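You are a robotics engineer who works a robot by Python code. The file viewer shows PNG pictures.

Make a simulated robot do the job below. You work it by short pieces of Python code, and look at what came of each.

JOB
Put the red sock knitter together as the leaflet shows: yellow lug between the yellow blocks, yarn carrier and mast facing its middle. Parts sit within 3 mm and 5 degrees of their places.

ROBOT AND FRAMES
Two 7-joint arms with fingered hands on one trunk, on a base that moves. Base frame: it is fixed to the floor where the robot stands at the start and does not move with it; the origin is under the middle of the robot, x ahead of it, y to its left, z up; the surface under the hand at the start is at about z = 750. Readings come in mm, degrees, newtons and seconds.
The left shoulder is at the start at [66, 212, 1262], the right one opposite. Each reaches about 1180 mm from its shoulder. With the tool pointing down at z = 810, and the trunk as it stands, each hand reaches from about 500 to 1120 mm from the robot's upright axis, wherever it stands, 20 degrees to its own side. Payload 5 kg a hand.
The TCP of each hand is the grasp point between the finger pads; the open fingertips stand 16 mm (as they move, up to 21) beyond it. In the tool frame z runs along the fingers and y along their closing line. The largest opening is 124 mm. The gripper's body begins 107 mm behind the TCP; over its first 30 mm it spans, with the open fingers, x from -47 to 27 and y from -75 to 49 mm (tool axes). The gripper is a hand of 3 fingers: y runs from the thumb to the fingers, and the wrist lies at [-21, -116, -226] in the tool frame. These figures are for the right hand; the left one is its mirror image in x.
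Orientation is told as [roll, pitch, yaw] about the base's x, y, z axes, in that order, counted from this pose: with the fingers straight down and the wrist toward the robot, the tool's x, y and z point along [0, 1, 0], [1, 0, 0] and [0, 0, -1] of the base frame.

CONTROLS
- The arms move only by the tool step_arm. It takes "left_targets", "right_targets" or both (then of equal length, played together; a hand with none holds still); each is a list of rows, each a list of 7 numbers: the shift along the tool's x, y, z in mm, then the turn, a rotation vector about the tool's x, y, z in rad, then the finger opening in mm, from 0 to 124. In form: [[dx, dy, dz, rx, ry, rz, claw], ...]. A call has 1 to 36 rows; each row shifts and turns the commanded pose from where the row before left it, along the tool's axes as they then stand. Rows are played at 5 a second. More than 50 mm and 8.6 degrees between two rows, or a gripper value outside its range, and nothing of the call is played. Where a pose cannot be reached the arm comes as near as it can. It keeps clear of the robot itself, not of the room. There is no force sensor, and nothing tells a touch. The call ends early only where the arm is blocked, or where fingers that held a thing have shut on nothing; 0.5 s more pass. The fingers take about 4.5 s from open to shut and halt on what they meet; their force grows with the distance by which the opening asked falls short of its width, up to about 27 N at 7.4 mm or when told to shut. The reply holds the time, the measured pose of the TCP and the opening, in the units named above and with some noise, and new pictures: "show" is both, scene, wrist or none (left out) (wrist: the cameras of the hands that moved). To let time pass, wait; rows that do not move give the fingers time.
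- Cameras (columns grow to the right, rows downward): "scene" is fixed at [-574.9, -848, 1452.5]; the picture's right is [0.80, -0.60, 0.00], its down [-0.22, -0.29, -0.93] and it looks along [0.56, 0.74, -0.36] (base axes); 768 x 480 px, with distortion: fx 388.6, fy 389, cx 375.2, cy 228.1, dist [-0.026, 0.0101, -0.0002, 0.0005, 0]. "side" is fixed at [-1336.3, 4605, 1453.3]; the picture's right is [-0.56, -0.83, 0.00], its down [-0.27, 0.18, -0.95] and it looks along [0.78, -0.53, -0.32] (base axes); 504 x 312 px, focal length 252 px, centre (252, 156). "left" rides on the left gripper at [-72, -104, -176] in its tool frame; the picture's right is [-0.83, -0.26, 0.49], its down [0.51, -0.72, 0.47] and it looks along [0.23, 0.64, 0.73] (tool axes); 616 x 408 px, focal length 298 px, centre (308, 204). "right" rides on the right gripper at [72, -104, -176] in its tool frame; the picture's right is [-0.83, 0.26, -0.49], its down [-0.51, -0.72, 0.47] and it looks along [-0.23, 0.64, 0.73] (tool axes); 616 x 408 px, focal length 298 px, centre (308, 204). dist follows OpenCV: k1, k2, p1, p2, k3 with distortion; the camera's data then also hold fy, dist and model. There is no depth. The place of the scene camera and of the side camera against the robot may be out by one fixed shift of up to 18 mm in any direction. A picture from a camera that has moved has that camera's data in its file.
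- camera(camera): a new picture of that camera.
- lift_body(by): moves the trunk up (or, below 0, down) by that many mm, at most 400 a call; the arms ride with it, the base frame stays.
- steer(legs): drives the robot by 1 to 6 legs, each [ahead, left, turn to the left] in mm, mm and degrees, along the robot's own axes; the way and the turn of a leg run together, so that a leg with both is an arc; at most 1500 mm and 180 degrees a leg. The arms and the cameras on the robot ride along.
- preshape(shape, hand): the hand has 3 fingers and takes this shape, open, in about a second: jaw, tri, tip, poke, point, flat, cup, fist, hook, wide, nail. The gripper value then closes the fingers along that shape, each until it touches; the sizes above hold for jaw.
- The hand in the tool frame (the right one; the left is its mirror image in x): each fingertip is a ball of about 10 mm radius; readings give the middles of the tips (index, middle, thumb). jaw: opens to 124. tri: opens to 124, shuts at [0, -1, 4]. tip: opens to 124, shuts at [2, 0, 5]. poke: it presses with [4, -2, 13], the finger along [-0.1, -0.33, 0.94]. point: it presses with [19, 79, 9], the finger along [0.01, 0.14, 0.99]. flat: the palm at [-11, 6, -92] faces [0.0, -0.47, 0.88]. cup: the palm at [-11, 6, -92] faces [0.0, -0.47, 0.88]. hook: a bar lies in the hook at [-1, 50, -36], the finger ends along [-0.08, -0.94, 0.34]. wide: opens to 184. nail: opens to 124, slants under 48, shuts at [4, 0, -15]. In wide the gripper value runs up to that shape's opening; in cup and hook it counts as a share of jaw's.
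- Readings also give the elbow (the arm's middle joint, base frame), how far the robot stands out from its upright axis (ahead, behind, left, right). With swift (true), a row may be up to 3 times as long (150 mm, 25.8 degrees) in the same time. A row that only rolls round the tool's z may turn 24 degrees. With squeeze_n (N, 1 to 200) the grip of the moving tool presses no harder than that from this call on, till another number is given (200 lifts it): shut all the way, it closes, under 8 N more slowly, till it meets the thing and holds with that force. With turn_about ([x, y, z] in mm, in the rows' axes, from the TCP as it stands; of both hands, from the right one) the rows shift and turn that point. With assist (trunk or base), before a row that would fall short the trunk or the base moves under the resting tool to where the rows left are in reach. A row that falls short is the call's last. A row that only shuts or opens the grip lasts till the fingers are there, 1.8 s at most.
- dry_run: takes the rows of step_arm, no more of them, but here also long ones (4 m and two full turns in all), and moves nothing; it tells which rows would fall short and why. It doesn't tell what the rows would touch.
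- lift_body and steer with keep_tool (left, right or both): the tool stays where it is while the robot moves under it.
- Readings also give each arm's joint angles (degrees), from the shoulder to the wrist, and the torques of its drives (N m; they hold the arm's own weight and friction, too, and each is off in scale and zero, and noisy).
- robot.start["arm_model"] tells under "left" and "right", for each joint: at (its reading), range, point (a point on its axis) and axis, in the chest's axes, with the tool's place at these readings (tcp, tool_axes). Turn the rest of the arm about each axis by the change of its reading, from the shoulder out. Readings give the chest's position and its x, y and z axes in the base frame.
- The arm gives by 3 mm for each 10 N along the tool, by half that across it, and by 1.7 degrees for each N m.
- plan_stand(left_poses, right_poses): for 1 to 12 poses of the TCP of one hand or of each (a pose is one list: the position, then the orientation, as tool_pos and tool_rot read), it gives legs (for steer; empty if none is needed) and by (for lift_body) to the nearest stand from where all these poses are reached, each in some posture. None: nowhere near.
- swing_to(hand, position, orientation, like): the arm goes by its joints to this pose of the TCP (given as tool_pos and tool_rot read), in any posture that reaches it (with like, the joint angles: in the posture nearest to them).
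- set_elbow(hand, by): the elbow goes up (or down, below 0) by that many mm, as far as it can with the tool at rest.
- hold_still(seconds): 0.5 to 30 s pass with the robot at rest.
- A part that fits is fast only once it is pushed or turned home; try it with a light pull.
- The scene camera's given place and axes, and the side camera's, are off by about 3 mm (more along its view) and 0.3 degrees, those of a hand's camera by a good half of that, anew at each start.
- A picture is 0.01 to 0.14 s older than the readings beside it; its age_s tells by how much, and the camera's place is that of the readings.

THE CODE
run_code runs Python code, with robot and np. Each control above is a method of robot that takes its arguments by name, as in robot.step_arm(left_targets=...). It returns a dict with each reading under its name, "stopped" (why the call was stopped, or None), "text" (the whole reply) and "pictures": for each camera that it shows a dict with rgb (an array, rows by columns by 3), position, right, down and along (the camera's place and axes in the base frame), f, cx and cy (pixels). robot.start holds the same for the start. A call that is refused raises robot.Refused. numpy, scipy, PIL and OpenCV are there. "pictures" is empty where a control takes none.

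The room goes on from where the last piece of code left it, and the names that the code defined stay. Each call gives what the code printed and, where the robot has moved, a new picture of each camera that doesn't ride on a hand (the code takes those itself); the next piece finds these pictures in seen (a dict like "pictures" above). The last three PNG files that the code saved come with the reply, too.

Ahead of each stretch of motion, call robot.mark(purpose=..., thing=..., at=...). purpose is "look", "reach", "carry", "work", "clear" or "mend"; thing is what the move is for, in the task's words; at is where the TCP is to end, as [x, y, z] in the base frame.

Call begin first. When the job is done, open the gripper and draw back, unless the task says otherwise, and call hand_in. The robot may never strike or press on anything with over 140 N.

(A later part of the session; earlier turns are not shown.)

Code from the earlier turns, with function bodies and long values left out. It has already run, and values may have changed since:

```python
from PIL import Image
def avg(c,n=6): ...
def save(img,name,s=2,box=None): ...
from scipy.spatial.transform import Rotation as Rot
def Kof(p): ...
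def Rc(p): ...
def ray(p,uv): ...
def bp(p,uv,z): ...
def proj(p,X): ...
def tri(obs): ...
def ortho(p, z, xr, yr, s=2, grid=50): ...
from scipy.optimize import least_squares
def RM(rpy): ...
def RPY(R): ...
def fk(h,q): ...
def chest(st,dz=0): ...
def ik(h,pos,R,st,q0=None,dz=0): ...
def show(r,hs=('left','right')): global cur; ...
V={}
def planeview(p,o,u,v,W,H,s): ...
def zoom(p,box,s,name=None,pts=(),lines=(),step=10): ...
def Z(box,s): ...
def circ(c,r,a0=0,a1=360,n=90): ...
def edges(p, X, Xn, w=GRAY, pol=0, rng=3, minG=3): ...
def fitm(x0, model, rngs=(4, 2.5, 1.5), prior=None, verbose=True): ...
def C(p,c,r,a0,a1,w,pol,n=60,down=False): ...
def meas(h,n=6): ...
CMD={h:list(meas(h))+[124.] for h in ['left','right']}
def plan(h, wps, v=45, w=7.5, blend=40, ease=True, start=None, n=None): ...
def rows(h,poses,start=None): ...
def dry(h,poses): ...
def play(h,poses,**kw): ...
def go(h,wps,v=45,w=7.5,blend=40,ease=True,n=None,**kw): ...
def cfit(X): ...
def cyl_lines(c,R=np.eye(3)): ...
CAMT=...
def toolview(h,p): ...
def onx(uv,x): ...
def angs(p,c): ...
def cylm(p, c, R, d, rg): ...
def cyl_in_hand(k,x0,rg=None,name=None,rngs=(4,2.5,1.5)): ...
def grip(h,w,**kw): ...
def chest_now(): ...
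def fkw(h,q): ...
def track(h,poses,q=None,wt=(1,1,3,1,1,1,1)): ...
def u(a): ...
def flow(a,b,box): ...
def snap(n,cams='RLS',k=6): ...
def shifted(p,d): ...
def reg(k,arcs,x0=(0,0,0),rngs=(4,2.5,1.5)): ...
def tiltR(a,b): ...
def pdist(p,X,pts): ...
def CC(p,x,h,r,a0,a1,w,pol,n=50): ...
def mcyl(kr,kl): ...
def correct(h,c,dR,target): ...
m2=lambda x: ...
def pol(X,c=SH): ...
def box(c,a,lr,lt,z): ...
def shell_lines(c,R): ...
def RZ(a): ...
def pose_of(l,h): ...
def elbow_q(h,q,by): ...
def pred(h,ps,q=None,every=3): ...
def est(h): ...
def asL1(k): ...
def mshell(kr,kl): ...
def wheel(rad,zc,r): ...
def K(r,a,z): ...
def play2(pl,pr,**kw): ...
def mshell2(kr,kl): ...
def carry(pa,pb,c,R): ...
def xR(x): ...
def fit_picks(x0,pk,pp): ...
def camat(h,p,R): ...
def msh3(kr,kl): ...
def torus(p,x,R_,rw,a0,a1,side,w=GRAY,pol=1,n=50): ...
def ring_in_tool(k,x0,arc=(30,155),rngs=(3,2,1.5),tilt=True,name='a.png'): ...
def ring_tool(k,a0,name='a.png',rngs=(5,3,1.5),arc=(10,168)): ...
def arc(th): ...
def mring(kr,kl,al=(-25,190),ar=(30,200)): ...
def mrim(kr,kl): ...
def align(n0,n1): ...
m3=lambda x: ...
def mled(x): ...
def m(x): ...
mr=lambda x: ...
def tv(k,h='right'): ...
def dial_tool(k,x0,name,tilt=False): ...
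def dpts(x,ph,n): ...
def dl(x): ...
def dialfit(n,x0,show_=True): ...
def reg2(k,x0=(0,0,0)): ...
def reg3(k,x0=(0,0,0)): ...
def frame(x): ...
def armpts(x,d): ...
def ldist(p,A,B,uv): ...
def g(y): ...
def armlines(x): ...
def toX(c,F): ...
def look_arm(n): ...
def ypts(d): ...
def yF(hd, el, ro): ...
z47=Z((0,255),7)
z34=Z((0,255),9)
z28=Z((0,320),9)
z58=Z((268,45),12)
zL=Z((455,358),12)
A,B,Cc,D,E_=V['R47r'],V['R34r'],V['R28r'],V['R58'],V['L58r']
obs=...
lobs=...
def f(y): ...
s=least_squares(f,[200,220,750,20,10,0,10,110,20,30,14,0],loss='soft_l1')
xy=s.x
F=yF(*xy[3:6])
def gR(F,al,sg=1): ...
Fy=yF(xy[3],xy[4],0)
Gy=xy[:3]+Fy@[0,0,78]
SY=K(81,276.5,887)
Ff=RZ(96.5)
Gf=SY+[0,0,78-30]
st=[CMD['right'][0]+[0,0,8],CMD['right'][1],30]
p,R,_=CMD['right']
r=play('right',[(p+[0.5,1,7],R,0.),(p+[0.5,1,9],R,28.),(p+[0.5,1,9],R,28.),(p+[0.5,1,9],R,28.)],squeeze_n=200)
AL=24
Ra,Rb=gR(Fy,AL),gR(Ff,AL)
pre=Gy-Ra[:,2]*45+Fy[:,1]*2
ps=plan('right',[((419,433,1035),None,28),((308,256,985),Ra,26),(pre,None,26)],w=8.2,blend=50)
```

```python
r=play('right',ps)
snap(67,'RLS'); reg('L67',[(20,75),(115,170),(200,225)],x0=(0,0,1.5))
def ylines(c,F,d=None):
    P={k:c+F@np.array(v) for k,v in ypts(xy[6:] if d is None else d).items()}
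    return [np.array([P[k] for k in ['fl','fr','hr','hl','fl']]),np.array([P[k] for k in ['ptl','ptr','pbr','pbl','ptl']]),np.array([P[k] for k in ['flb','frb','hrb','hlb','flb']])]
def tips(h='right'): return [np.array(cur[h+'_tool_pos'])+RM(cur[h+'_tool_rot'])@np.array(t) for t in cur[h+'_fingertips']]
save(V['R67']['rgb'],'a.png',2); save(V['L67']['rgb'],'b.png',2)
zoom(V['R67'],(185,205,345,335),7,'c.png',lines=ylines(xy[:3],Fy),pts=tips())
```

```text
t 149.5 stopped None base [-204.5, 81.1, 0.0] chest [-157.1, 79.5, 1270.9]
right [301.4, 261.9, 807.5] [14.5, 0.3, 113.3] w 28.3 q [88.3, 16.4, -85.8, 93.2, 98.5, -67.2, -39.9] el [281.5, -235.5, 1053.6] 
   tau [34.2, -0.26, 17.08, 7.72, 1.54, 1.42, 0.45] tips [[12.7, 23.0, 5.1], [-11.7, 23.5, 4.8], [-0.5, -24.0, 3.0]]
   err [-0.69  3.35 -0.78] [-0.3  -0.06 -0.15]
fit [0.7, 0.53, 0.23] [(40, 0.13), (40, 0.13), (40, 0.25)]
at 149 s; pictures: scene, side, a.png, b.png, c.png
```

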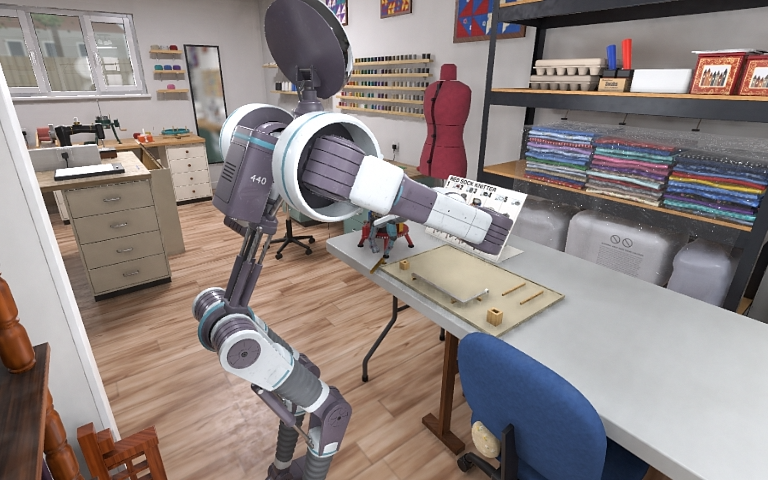

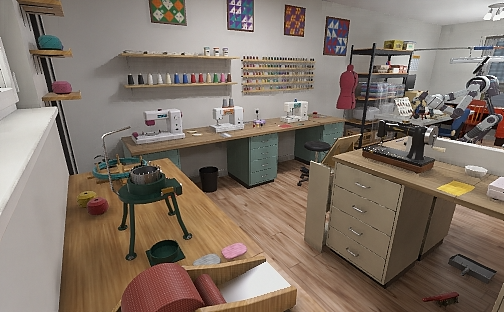

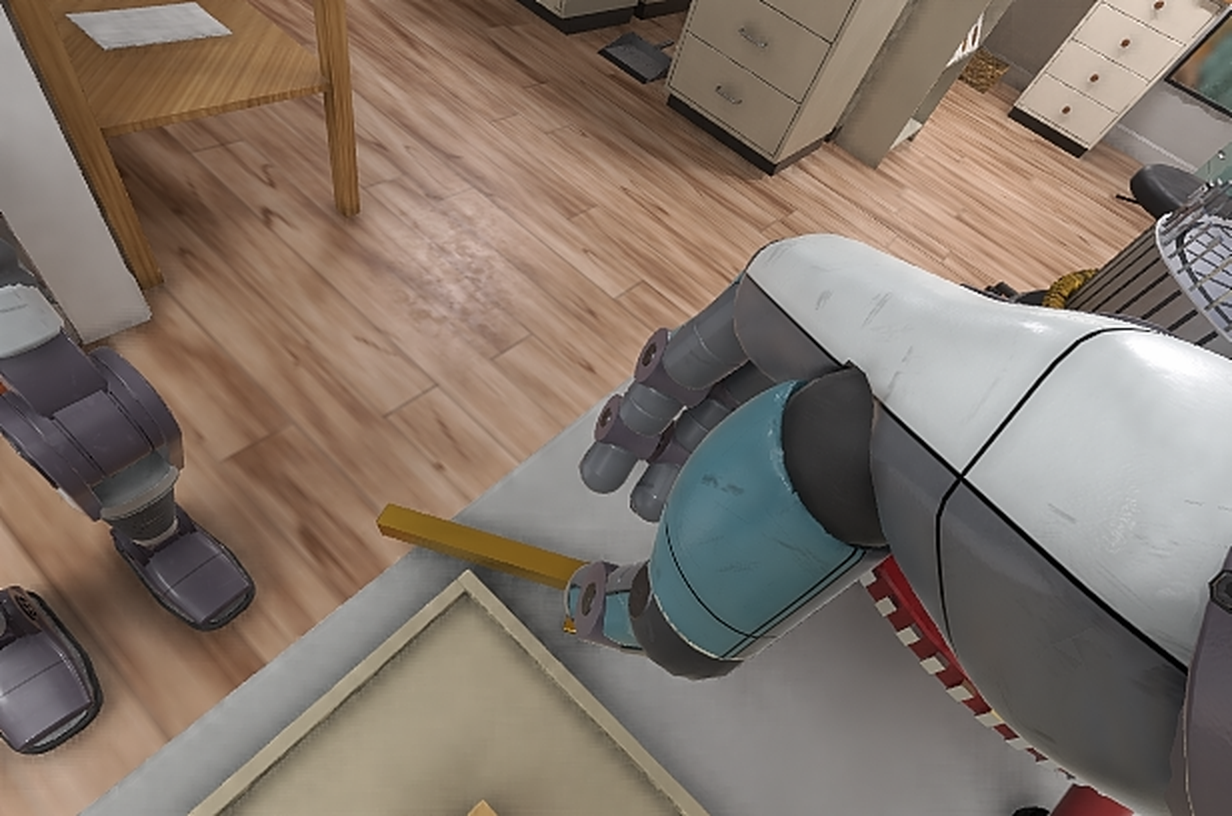

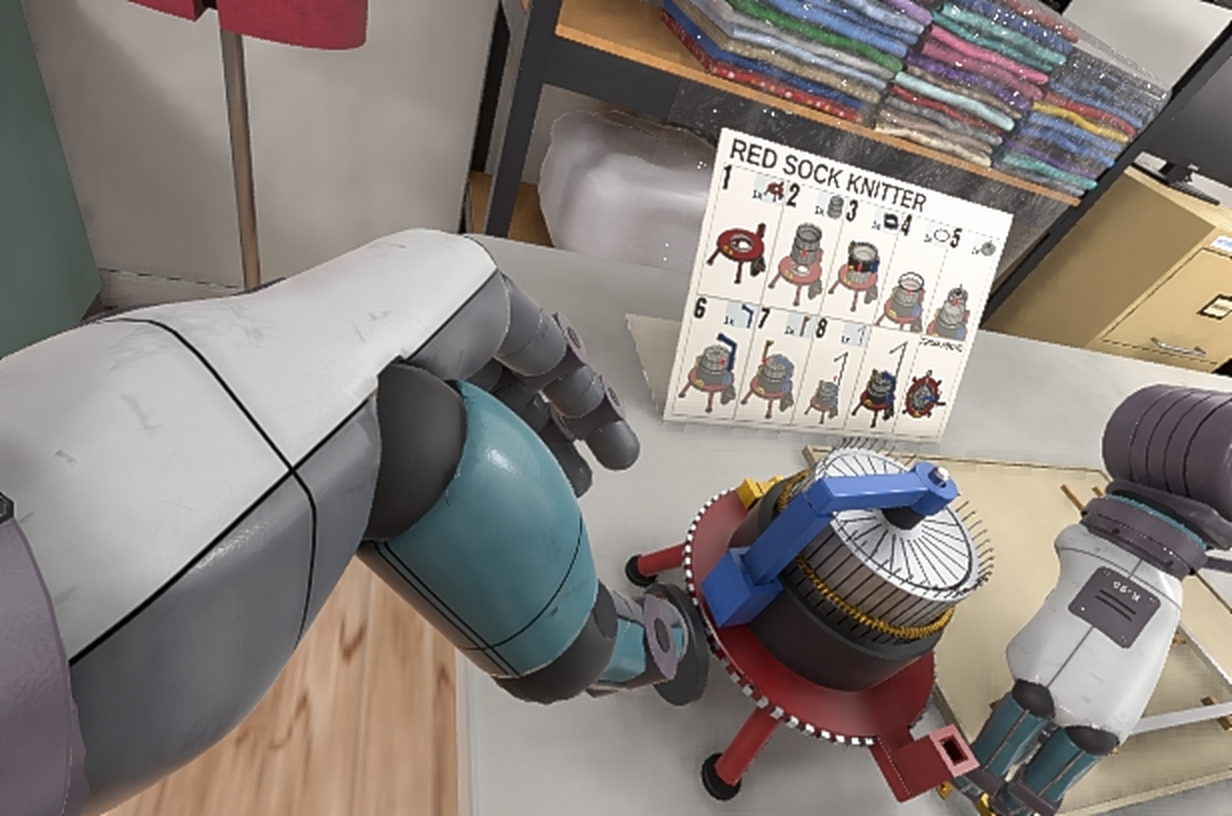

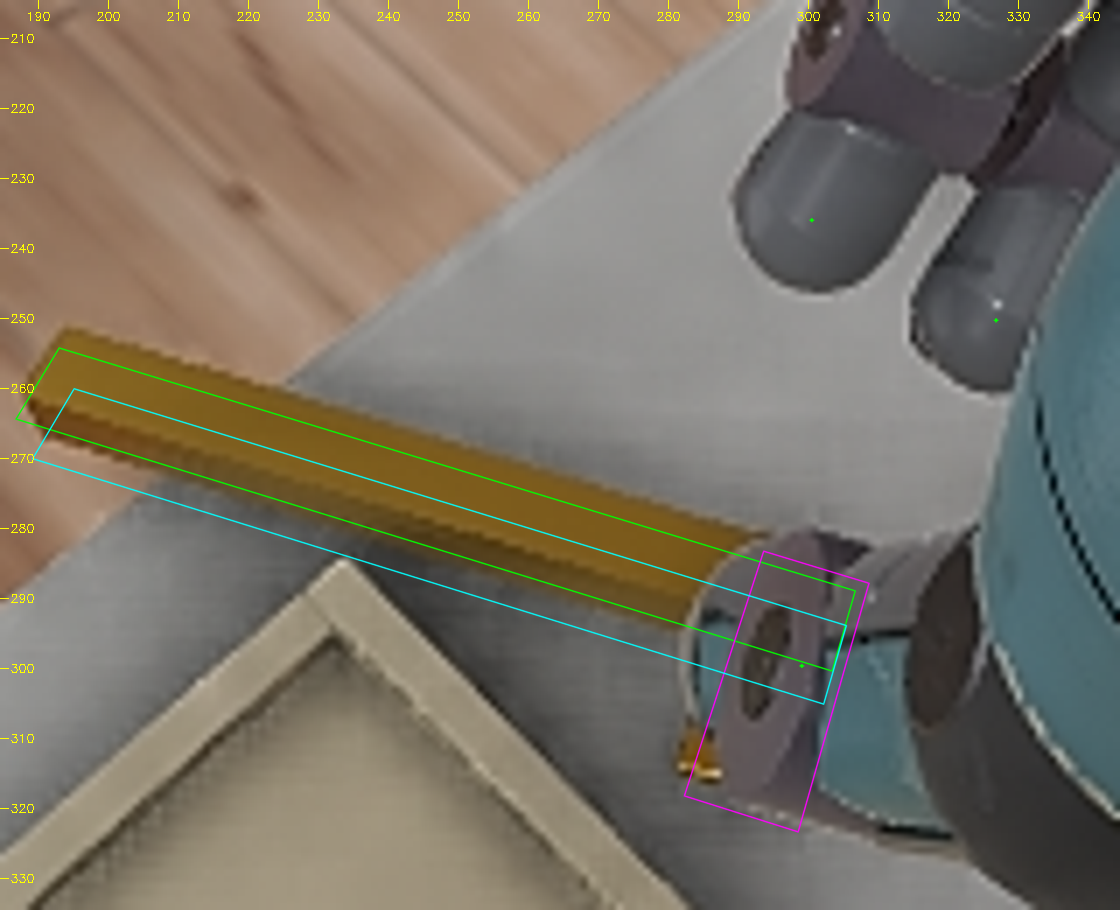

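```python
z7=Z((185,205),7); p=V['R67']
P0={k:xy[:3]+Fy@np.array(v) for k,v in ypts(xy[6:]).items()}; TC=np.array([265.3,227.3,765.3])
def f(d):
    P={k:v+d for k,v in P0.items()}
    return np.r_[proj(p,P['fl'])-z7(66,324),proj(p,P['fr'])-z7(24,395),proj(p,P['frb'])-z7(38,433),ldist(p,P['fl'],P['hl'],z7(760,533)),ldist(p,P['frb'],P['hrb'],z7(680,631)),ldist(p,P['fr'],P['hr'],z7(690,598)),proj(p,P['pbr'])-z7(677,768),d[2]*0.3]
s=least_squares(f,[0,0,0]); d=s.x; print(d,Fy.T@d,s.fun.round(1), proj(p,TC+d)-z7(345,556))
print(tri([(shifted(p,-d),z7(345,556)),(A,z47(464,594)),(B,z34(288,422)),(D,z58(365,253))]))
AL=15; Ra,Rb=gR(Fy,AL),gR(Ff,AL)
# tool pose implied by this picture
Rt=Rc(p).T@Rc(CAMT['right']); pt=p['position']-Rt@CAMT['right']['position']; print('tool by picture',pt,RPY(Rt))
G=xy[:3]+d+Fy@[-0.5,0,80]-Ra[:,2]*3-Ra[:,1]*0.5; print('G',G)
ps=plan('right',[(G,Ra,20)])+plan('right',[(G+[0,-10,60],None,None),((360,210,980),None,None),(Gf+[0,-10,50],Rb,None),(Gf,None,None)],start=[G,Ra,0])
pred('right',ps,every=5); dry('right',ps)
```

```text
[-2.6   2.85 -1.46] [ 1.23  3.65 -1.47] [-0.2 -0.  -0.3 -0.2  0.1  0.  -0.3 -0.1 -0.1  0.6 -0.4 -0.4] [-0.04 -0.81]
(array([265.42, 227.16, 765.3 ]), [array([-0.1, -0.6]), array([ 1. , -0.4]), array([-1.3, -0.5]), array([0.2, 0.4])])
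tool by picture [300.71 261.17 808.12] [ 14.4    0.28 113.22]
G [292.19 255.51 767.05]
4 tcp [303. 240. 850.] q [ 91.  22. -85. 103.  93. -64. -38.] el [ 278. -279. 1076.] wr [ 388.  151. 1072.] margin 41 err 0.0
9 tcp [368. 220. 981.] q [ 96.  25. -75. 102. 104. -70. -51.] el [ 289. -300. 1126.] wr [ 447.  108. 1195.] margin 42 err 0.0
14 tcp [394. 249. 982.] q [ 86.  24. -65.  98. 112. -68. -92.] el [ 261. -298. 1057.] wr [ 474.   78. 1153.] margin 46 err 0.0
19 tcp [420. 278. 984.] q [  79.   18.  -56.   86.  121.  -80. -135.] el [ 247. -248. 1002.] wr [ 532.   78. 1095.] margin 35 err 0.0
24 tcp [434. 305. 935.] q [  76.   10.  -55.   71.  123.  -91. -163.] el [ 244. -188.  979.] wr [ 573.  107. 1014.] margin 9 err 0.0
dry 25 every row is in reach
right fingertips at the last pose, as now bent (base frame): [[411.0, 306.0, 923.0], [410.0, 312.0, 947.0], [457.0, 312.0, 936.0]]
at 149 s; pictures: scene, side
```

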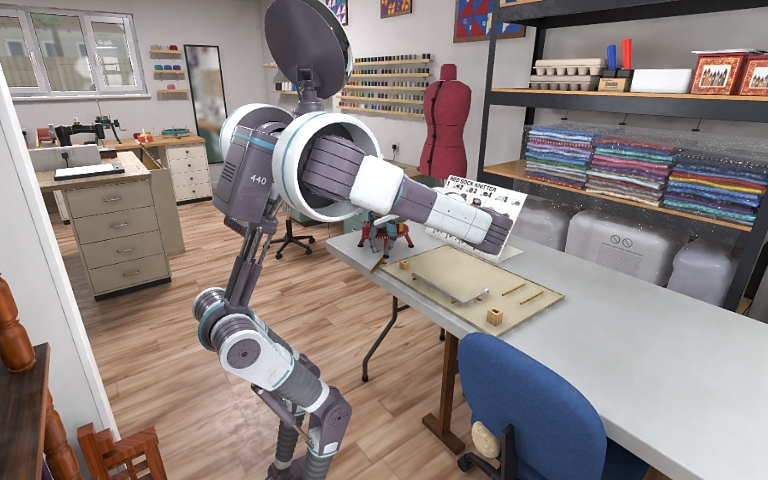

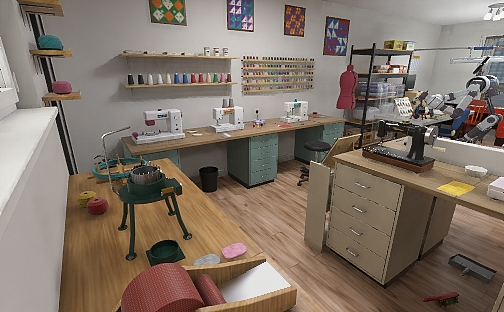

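```python
Gc=G-np.array([-1.4,2.6,-0.2])
r=go('right',[(Gc+[1,0.5,18],Ra,22),(Gc+[0,0,0.5],None,22)],v=8,w=4,blend=6)
snap(68,'RL')
p=V['R68']
Rt=Rc(p).T@Rc(CAMT['right']); pt=p['position']-Rt@CAMT['right']['position']; print('tool by picture',pt,RPY(Rt))
zoom(p,(175,190,345,330),7,'c.png',lines=ylines(xy[:3]+d,Fy),pts=tips())
zoom(V['L68'],(440,340,530,408),11,'b.png')
```

```text
t 151.6 stopped None base [-204.5, 81.1, 0.0] chest [-157.4, 79.8, 1270.9]
right [293.6, 257.7, 771.7] [5.4, 0.1, 113.4] w 22.9 q [85.5, 19.6, -87.5, 98.4, 88.9, -60.1, -40.7] el [267.2, -257.3, 1038.0] 
   tau [31.41, 3.68, 13.27, 7.55, 1.09, 0.51, 0.63] tips [[12.5, 21.6, 4.8], [-12.2, 21.4, 4.1], [0.4, -19.1, 3.1]]
   err [0.01 4.79 3.95] [-0.08 -0.07 -0.05]
tool by picture [293.71 256.3  770.67] [  5.34   0.27 113.3 ]
at 152 s; pictures: scene, side, c.png, b.png
```

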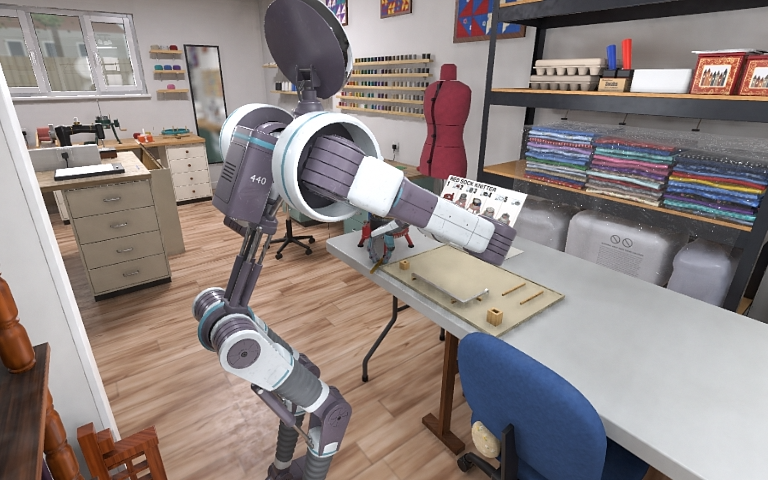

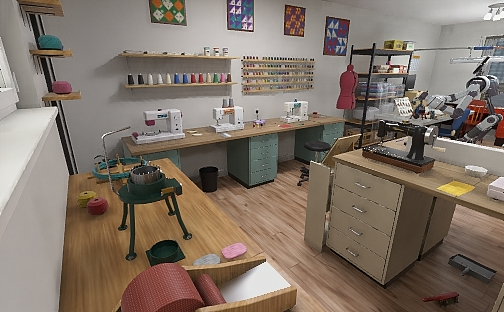

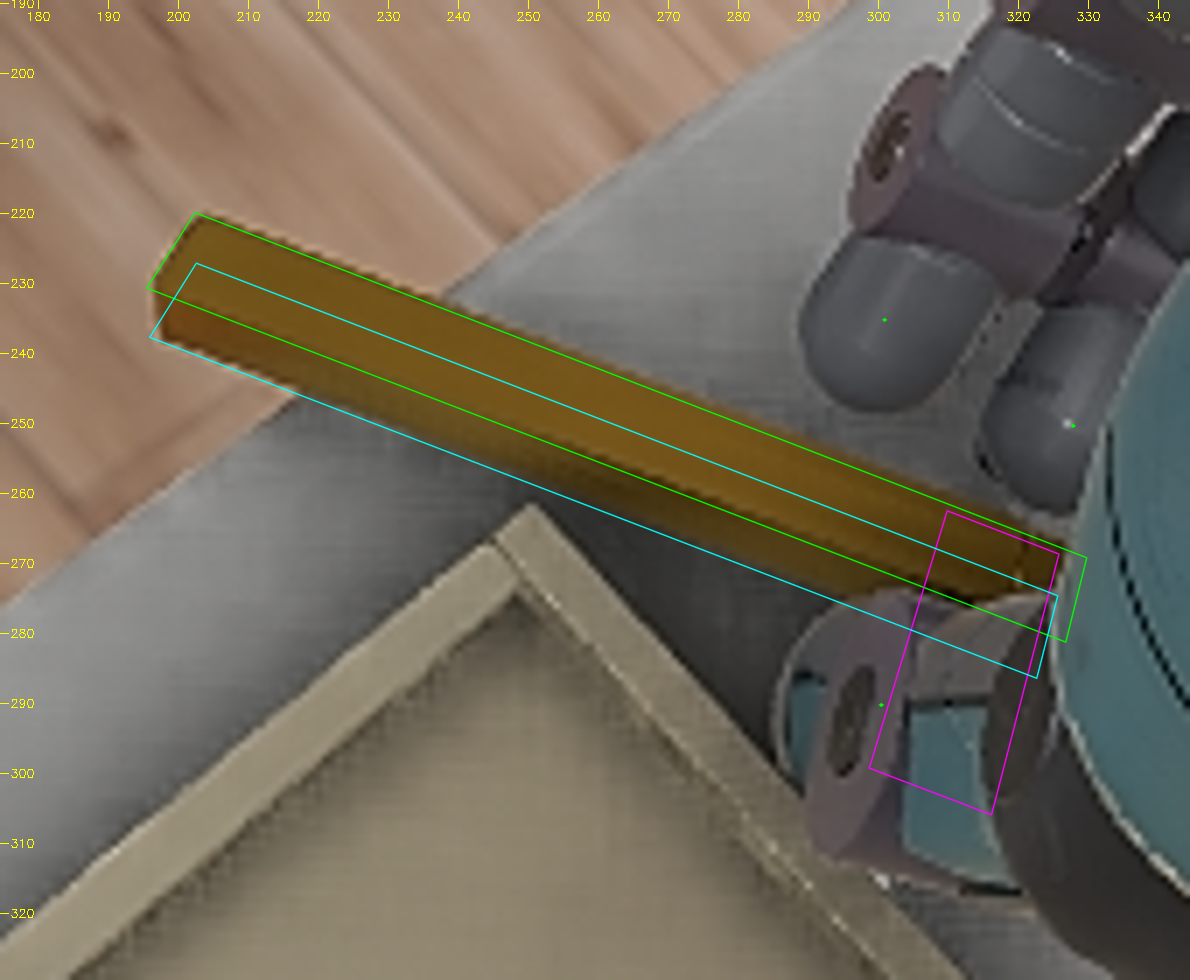

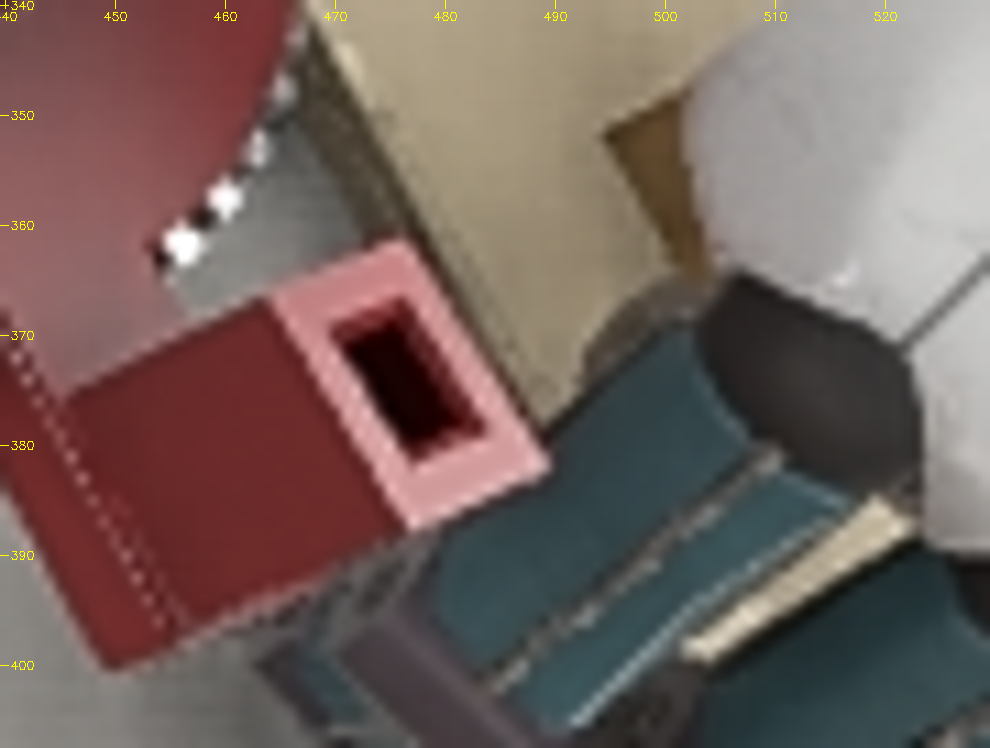

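```python
p,R,_=CMD['right']
r=play('right',[(p,R,16.),(p+[0,0,-2],R,16.),(p+[0,-0.3,-3.5],R,16.)])
snap(69,'R'); p=V['R69']
Rt=Rc(p).T@Rc(CAMT['right']); pt=p['position']-Rt@CAMT['right']['position']; print('tool by picture',pt,RPY(Rt))
zoom(p,(175,190,345,330),7,'c.png',lines=ylines(xy[:3]+d,Fy),pts=tips())
print([ (Fy.T@(pt+Rt@np.array(t)-xy[:3]-d)).round(1) for t in cur['right_fingertips']])
```

```text
t 153.1 stopped None base [-204.5, 81.1, 0.0] chest [-157.6, 79.5, 1270.9]
right [293.6, 254.8, 769.5] [5.4, -0.2, 113.4] w 16.6 q [85.2, 19.8, -87.4, 98.4, 88.9, -59.8, -41.1] el [261.1, -258.6, 1036.6] 
   tau [29.63, 2.95, 14.98, 6.98, 1.25, 1.12, 0.36] tips [[12.2, 14.9, 4.1], [-12.4, 18.5, 3.8], [0.9, -14.6, 3.3]]
   err [0.01 2.19 5.25] [ 0.2   0.05 -0.05]
tool by picture [293.27 255.11 768.95] [  5.1   -0.14 113.35]
[array([-4.3, 13.6, 69.1]), array([ 1.7, 17.2, 93. ]), array([ -2.1, -15.9,  80.2])]
at 153 s; pictures: scene, side, c.png
```

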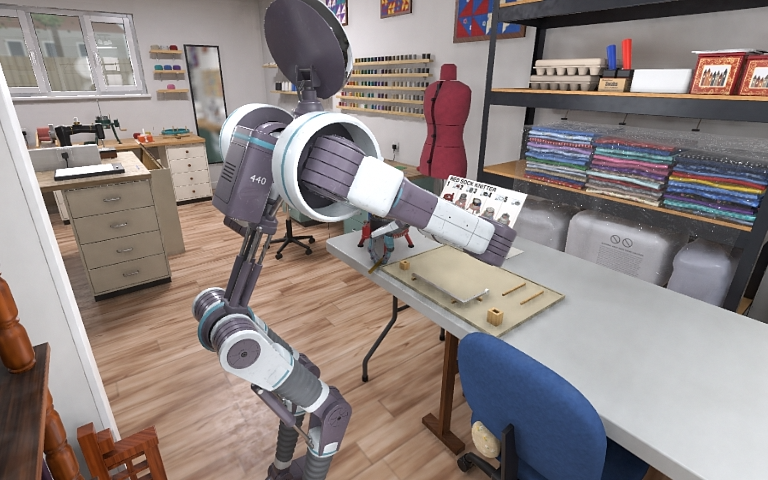

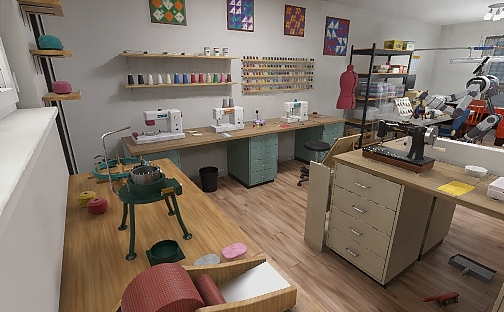

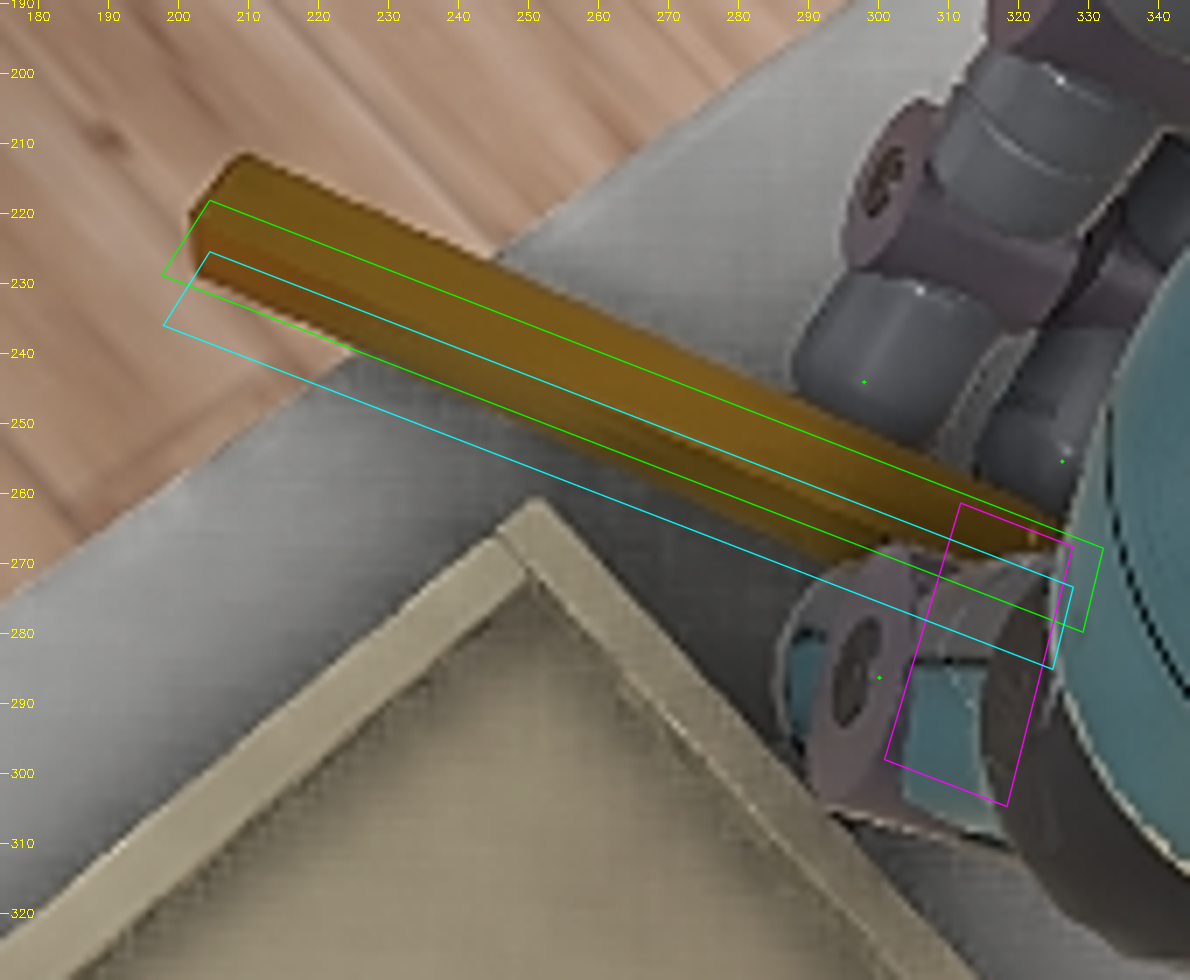

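```python
r=grip('right',0,squeeze_n=16)
snap(70,'RL'); p=V['R70']
zoom(p,(175,190,345,330),7,'c.png',lines=ylines(xy[:3]+d,Fy),pts=tips())
```

```text
t 154.0 stopped None base [-204.5, 81.1, 0.0] chest [-157.3, 79.5, 1270.9]
right [293.3, 255.3, 768.7] [5.4, -0.1, 113.4] w 16.6 q [85.1, 19.7, -87.5, 98.3, 88.8, -59.8, -41.0] el [261.6, -260.9, 1035.7] 
   tau [29.9, 1.74, 15.81, 7.87, 1.12, 1.1, 0.54] tips [[11.6, 12.8, 3.2], [-11.5, 18.6, 5.2], [0.9, -13.9, 2.5]]
   err [-0.29  2.69  4.45] [ 0.1   0.01 -0.05]
at 154 s; pictures: scene, side, c.png
```

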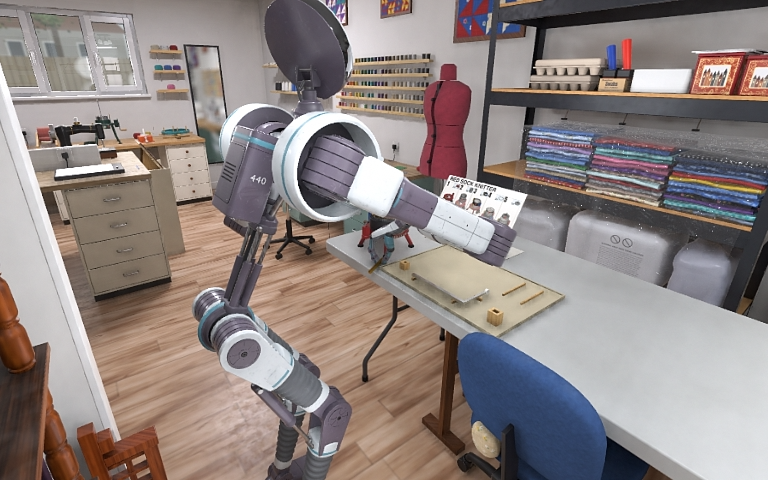

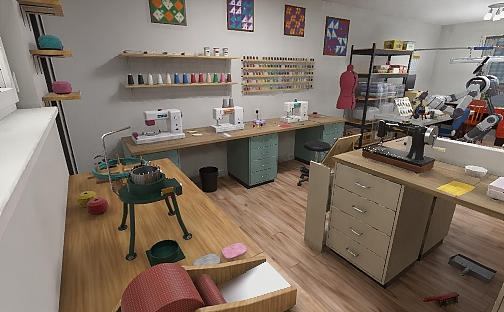

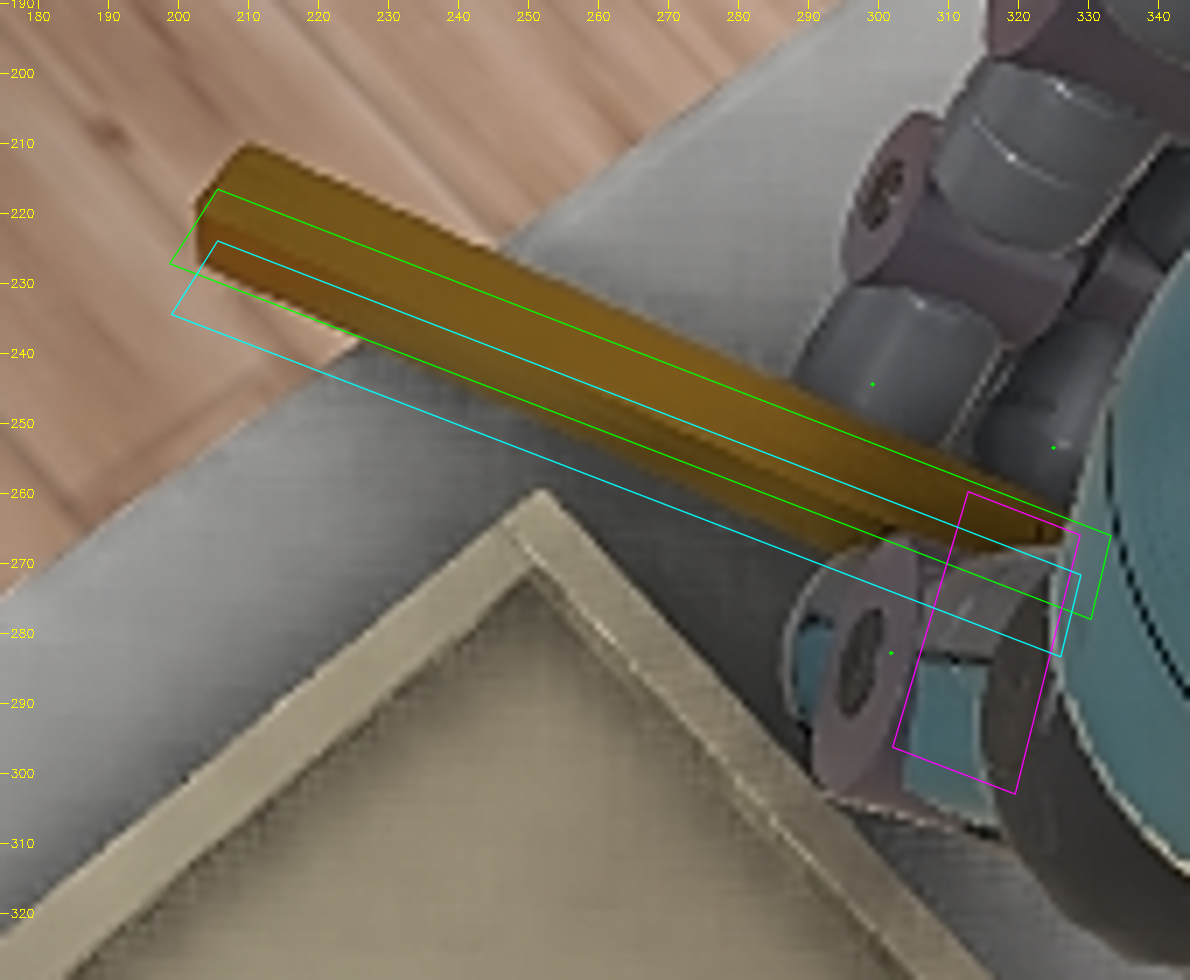

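```python
robot.mark(purpose='mend',thing='yarn carrier',at=[293,255,771])
p,R,_=CMD['right']
r=play('right',[(p,R,20.),(p+[0,0.3,3],R,20.),(p+[0,0.6,5.8],R,20.)])
snap(71,'R'); p=V['R71']
Rt=Rc(p).T@Rc(CAMT['right']); pt=p['position']-Rt@CAMT['right']['position']; print('tool by picture',pt,RPY(Rt),est('right')[0])
zoom(p,(175,190,345,330),7,'c.png',lines=ylines(xy[:3]+d,Fy),pts=tips())
print(flow('R70','R71',(220,250,280,330)))
```

```text
t 155.2 stopped None base [-204.5, 81.1, 0.0] chest [-157.2, 79.6, 1270.9]
right [293.3, 253.8, 771.5] [5.4, 0.0, 113.3] w 18.4 q [85.4, 19.8, -87.3, 98.6, 88.8, -60.1, -40.7] el [261.6, -259.8, 1037.0] 
   tau [32.89, 0.01, 17.36, 8.28, 1.69, 1.17, 0.61] tips [[10.7, 15.1, 4.5], [-11.5, 18.6, 5.2], [1.1, -14.3, 1.6]]
   err [-0.29  0.59  1.45] [ 0.01 -0.03 -0.15]
tool by picture [293.62 254.49 771.19] [  5.31   0.11 113.19] [293.85 254.46 771.18]
((-0.5763514968241381, 1.4925090261478857), 1.0331354968919746)
at 155 s; pictures: scene, side, c.png
```

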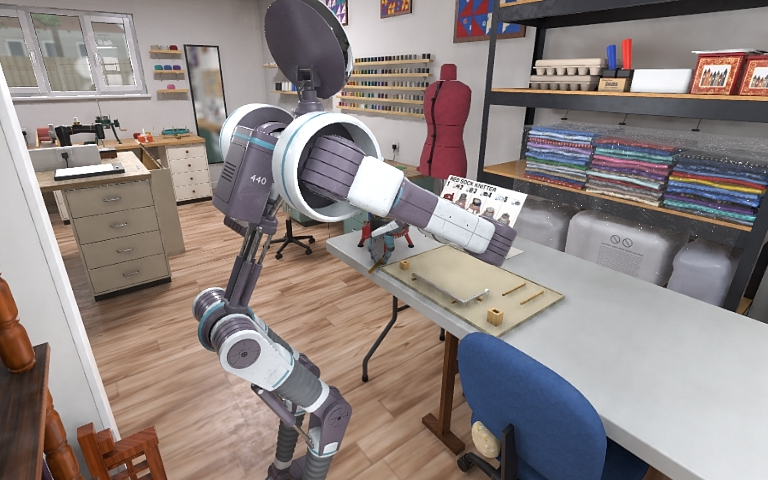

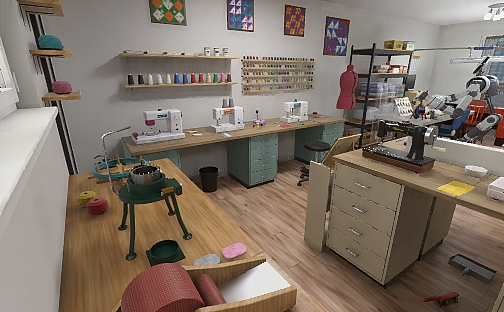

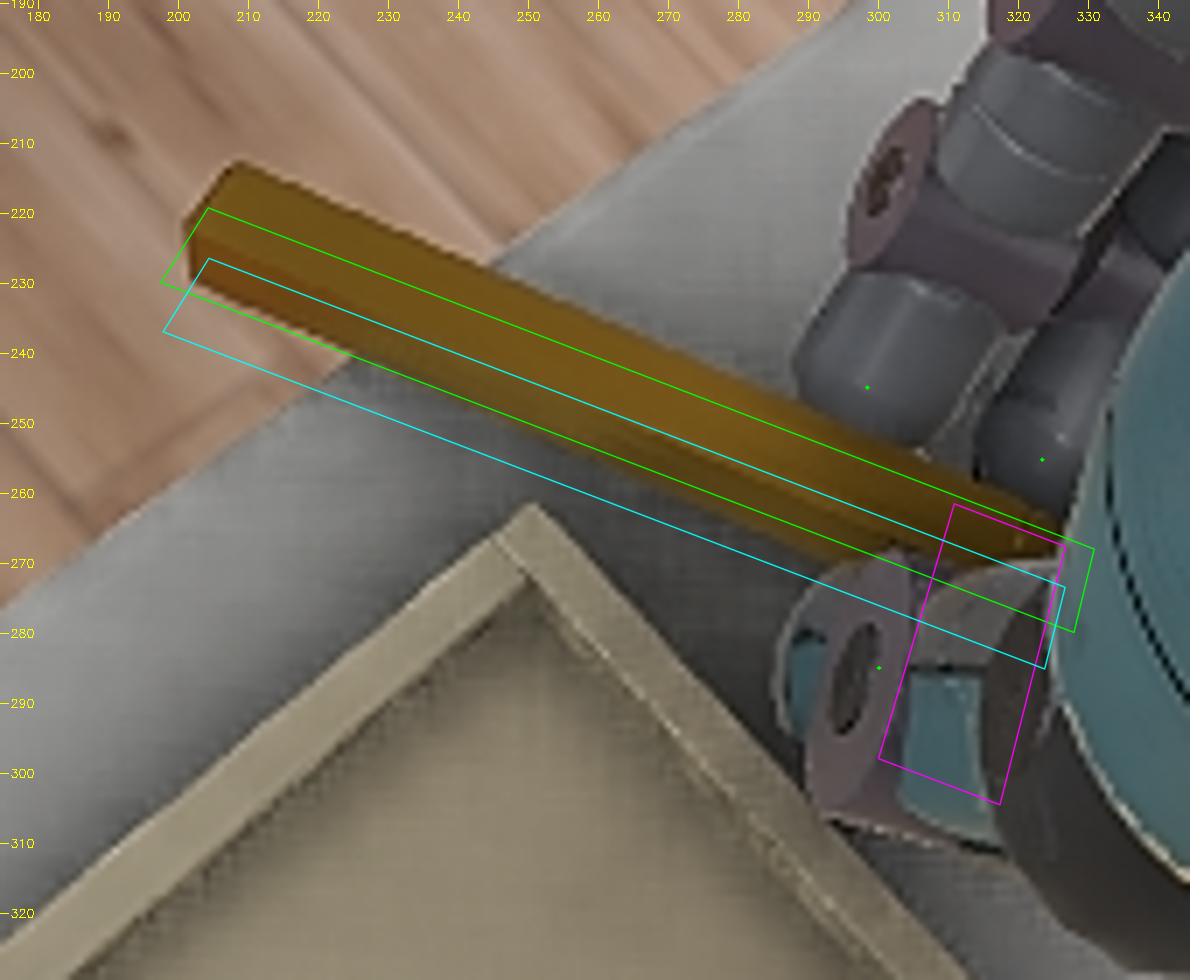

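```python
r=grip('right',0,squeeze_n=16)
snap(72,'R'); p=V['R72']
zoom(p,(175,190,345,330),7,'c.png',lines=ylines(xy[:3]+d,Fy),pts=tips())
```

```text
t 156.5 stopped None base [-204.5, 81.1, 0.0] chest [-157.3, 79.5, 1270.9]
right [292.5, 255.1, 772.1] [5.4, -0.1, 113.3] w 9.6 q [85.4, 19.8, -87.3, 98.6, 88.9, -60.1, -40.7] el [261.6, -259.8, 1037.0] 
   tau [32.08, 1.59, 15.73, 7.73, 1.42, 1.29, 0.69] tips [[11.7, 12.8, 5.3], [-13.3, 15.4, 5.8], [1.0, -12.7, 3.1]]
   err [-1.09  1.89  2.05] [ 0.1   0.01 -0.15]
at 157 s; pictures: scene, side, c.png
```

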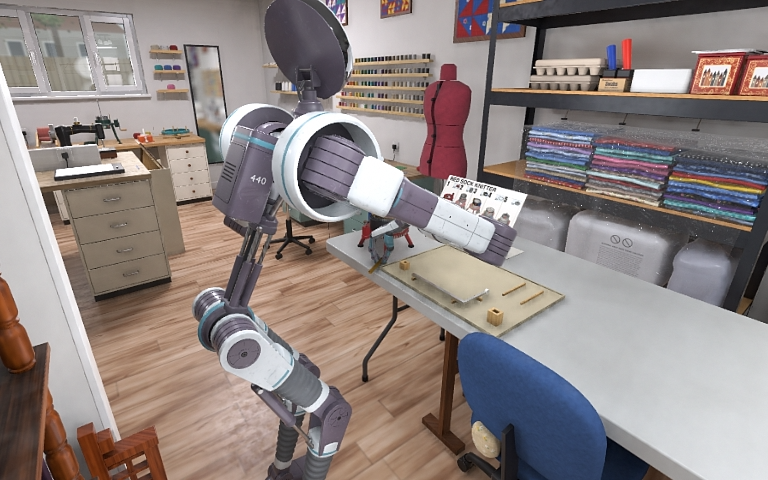

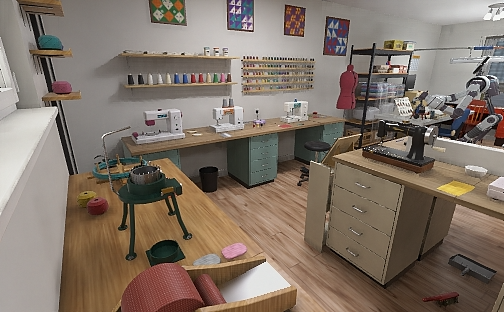

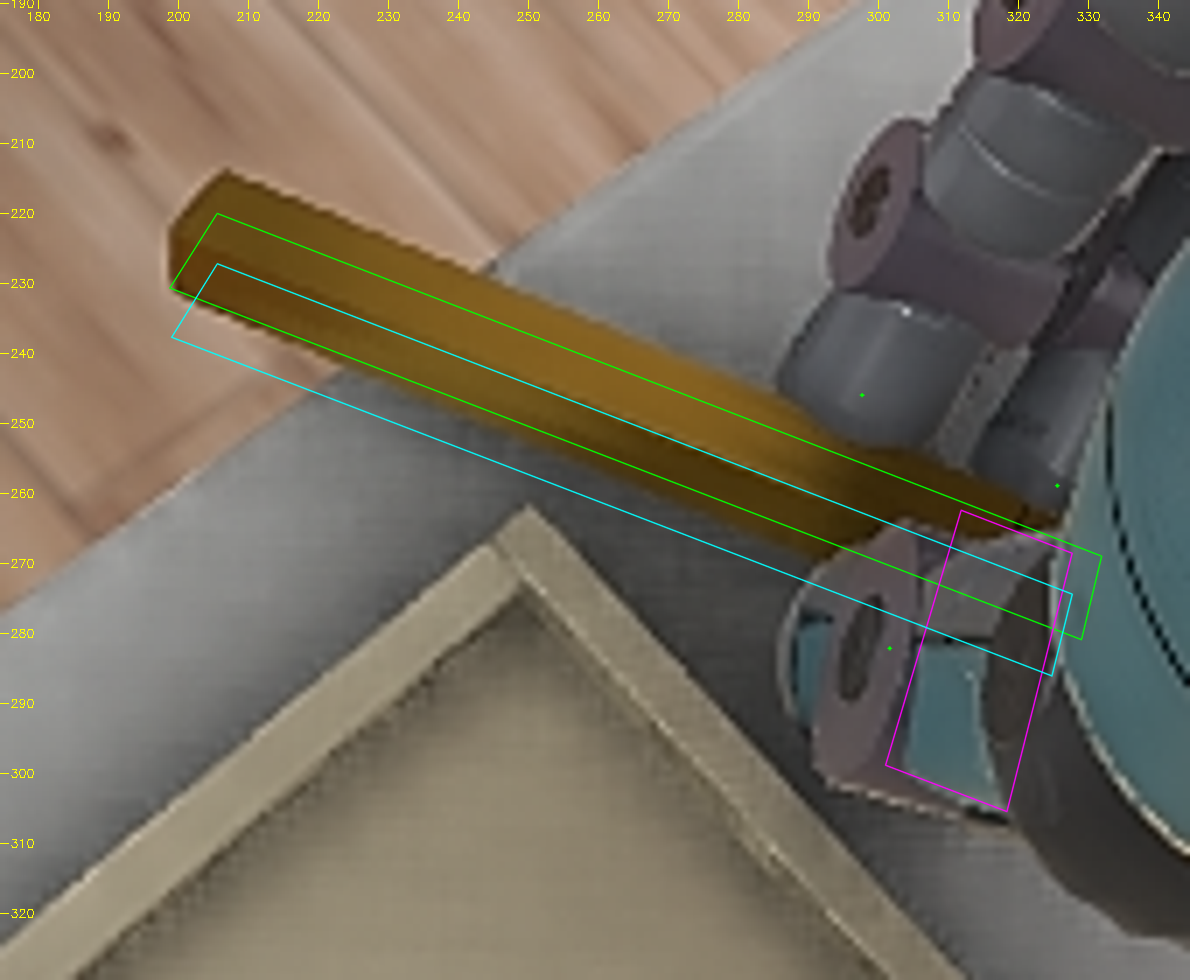

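```python
a=zoom(V['R72'],(192,205,262,265),13); b=zoom(V['R71'],(192,205,262,265),13)
c=zoom(V['R72'],(270,225,340,285),13); e=zoom(V['R71'],(270,225,340,285),13)
Image.fromarray(np.clip(np.vstack([np.hstack([a,b]),np.hstack([c,e])])*1.7,0,255).astype(np.uint8)).save('a.png')
snap(72,'LS',10)
a=zoom(V['S72'],(355,230,410,280),16); b=zoom(V['S67'],(355,230,410,280),16)
Image.fromarray(np.hstack([a,b])).save('b.png')
```

```text
at 157 s; pictures: a.png, b.png
```

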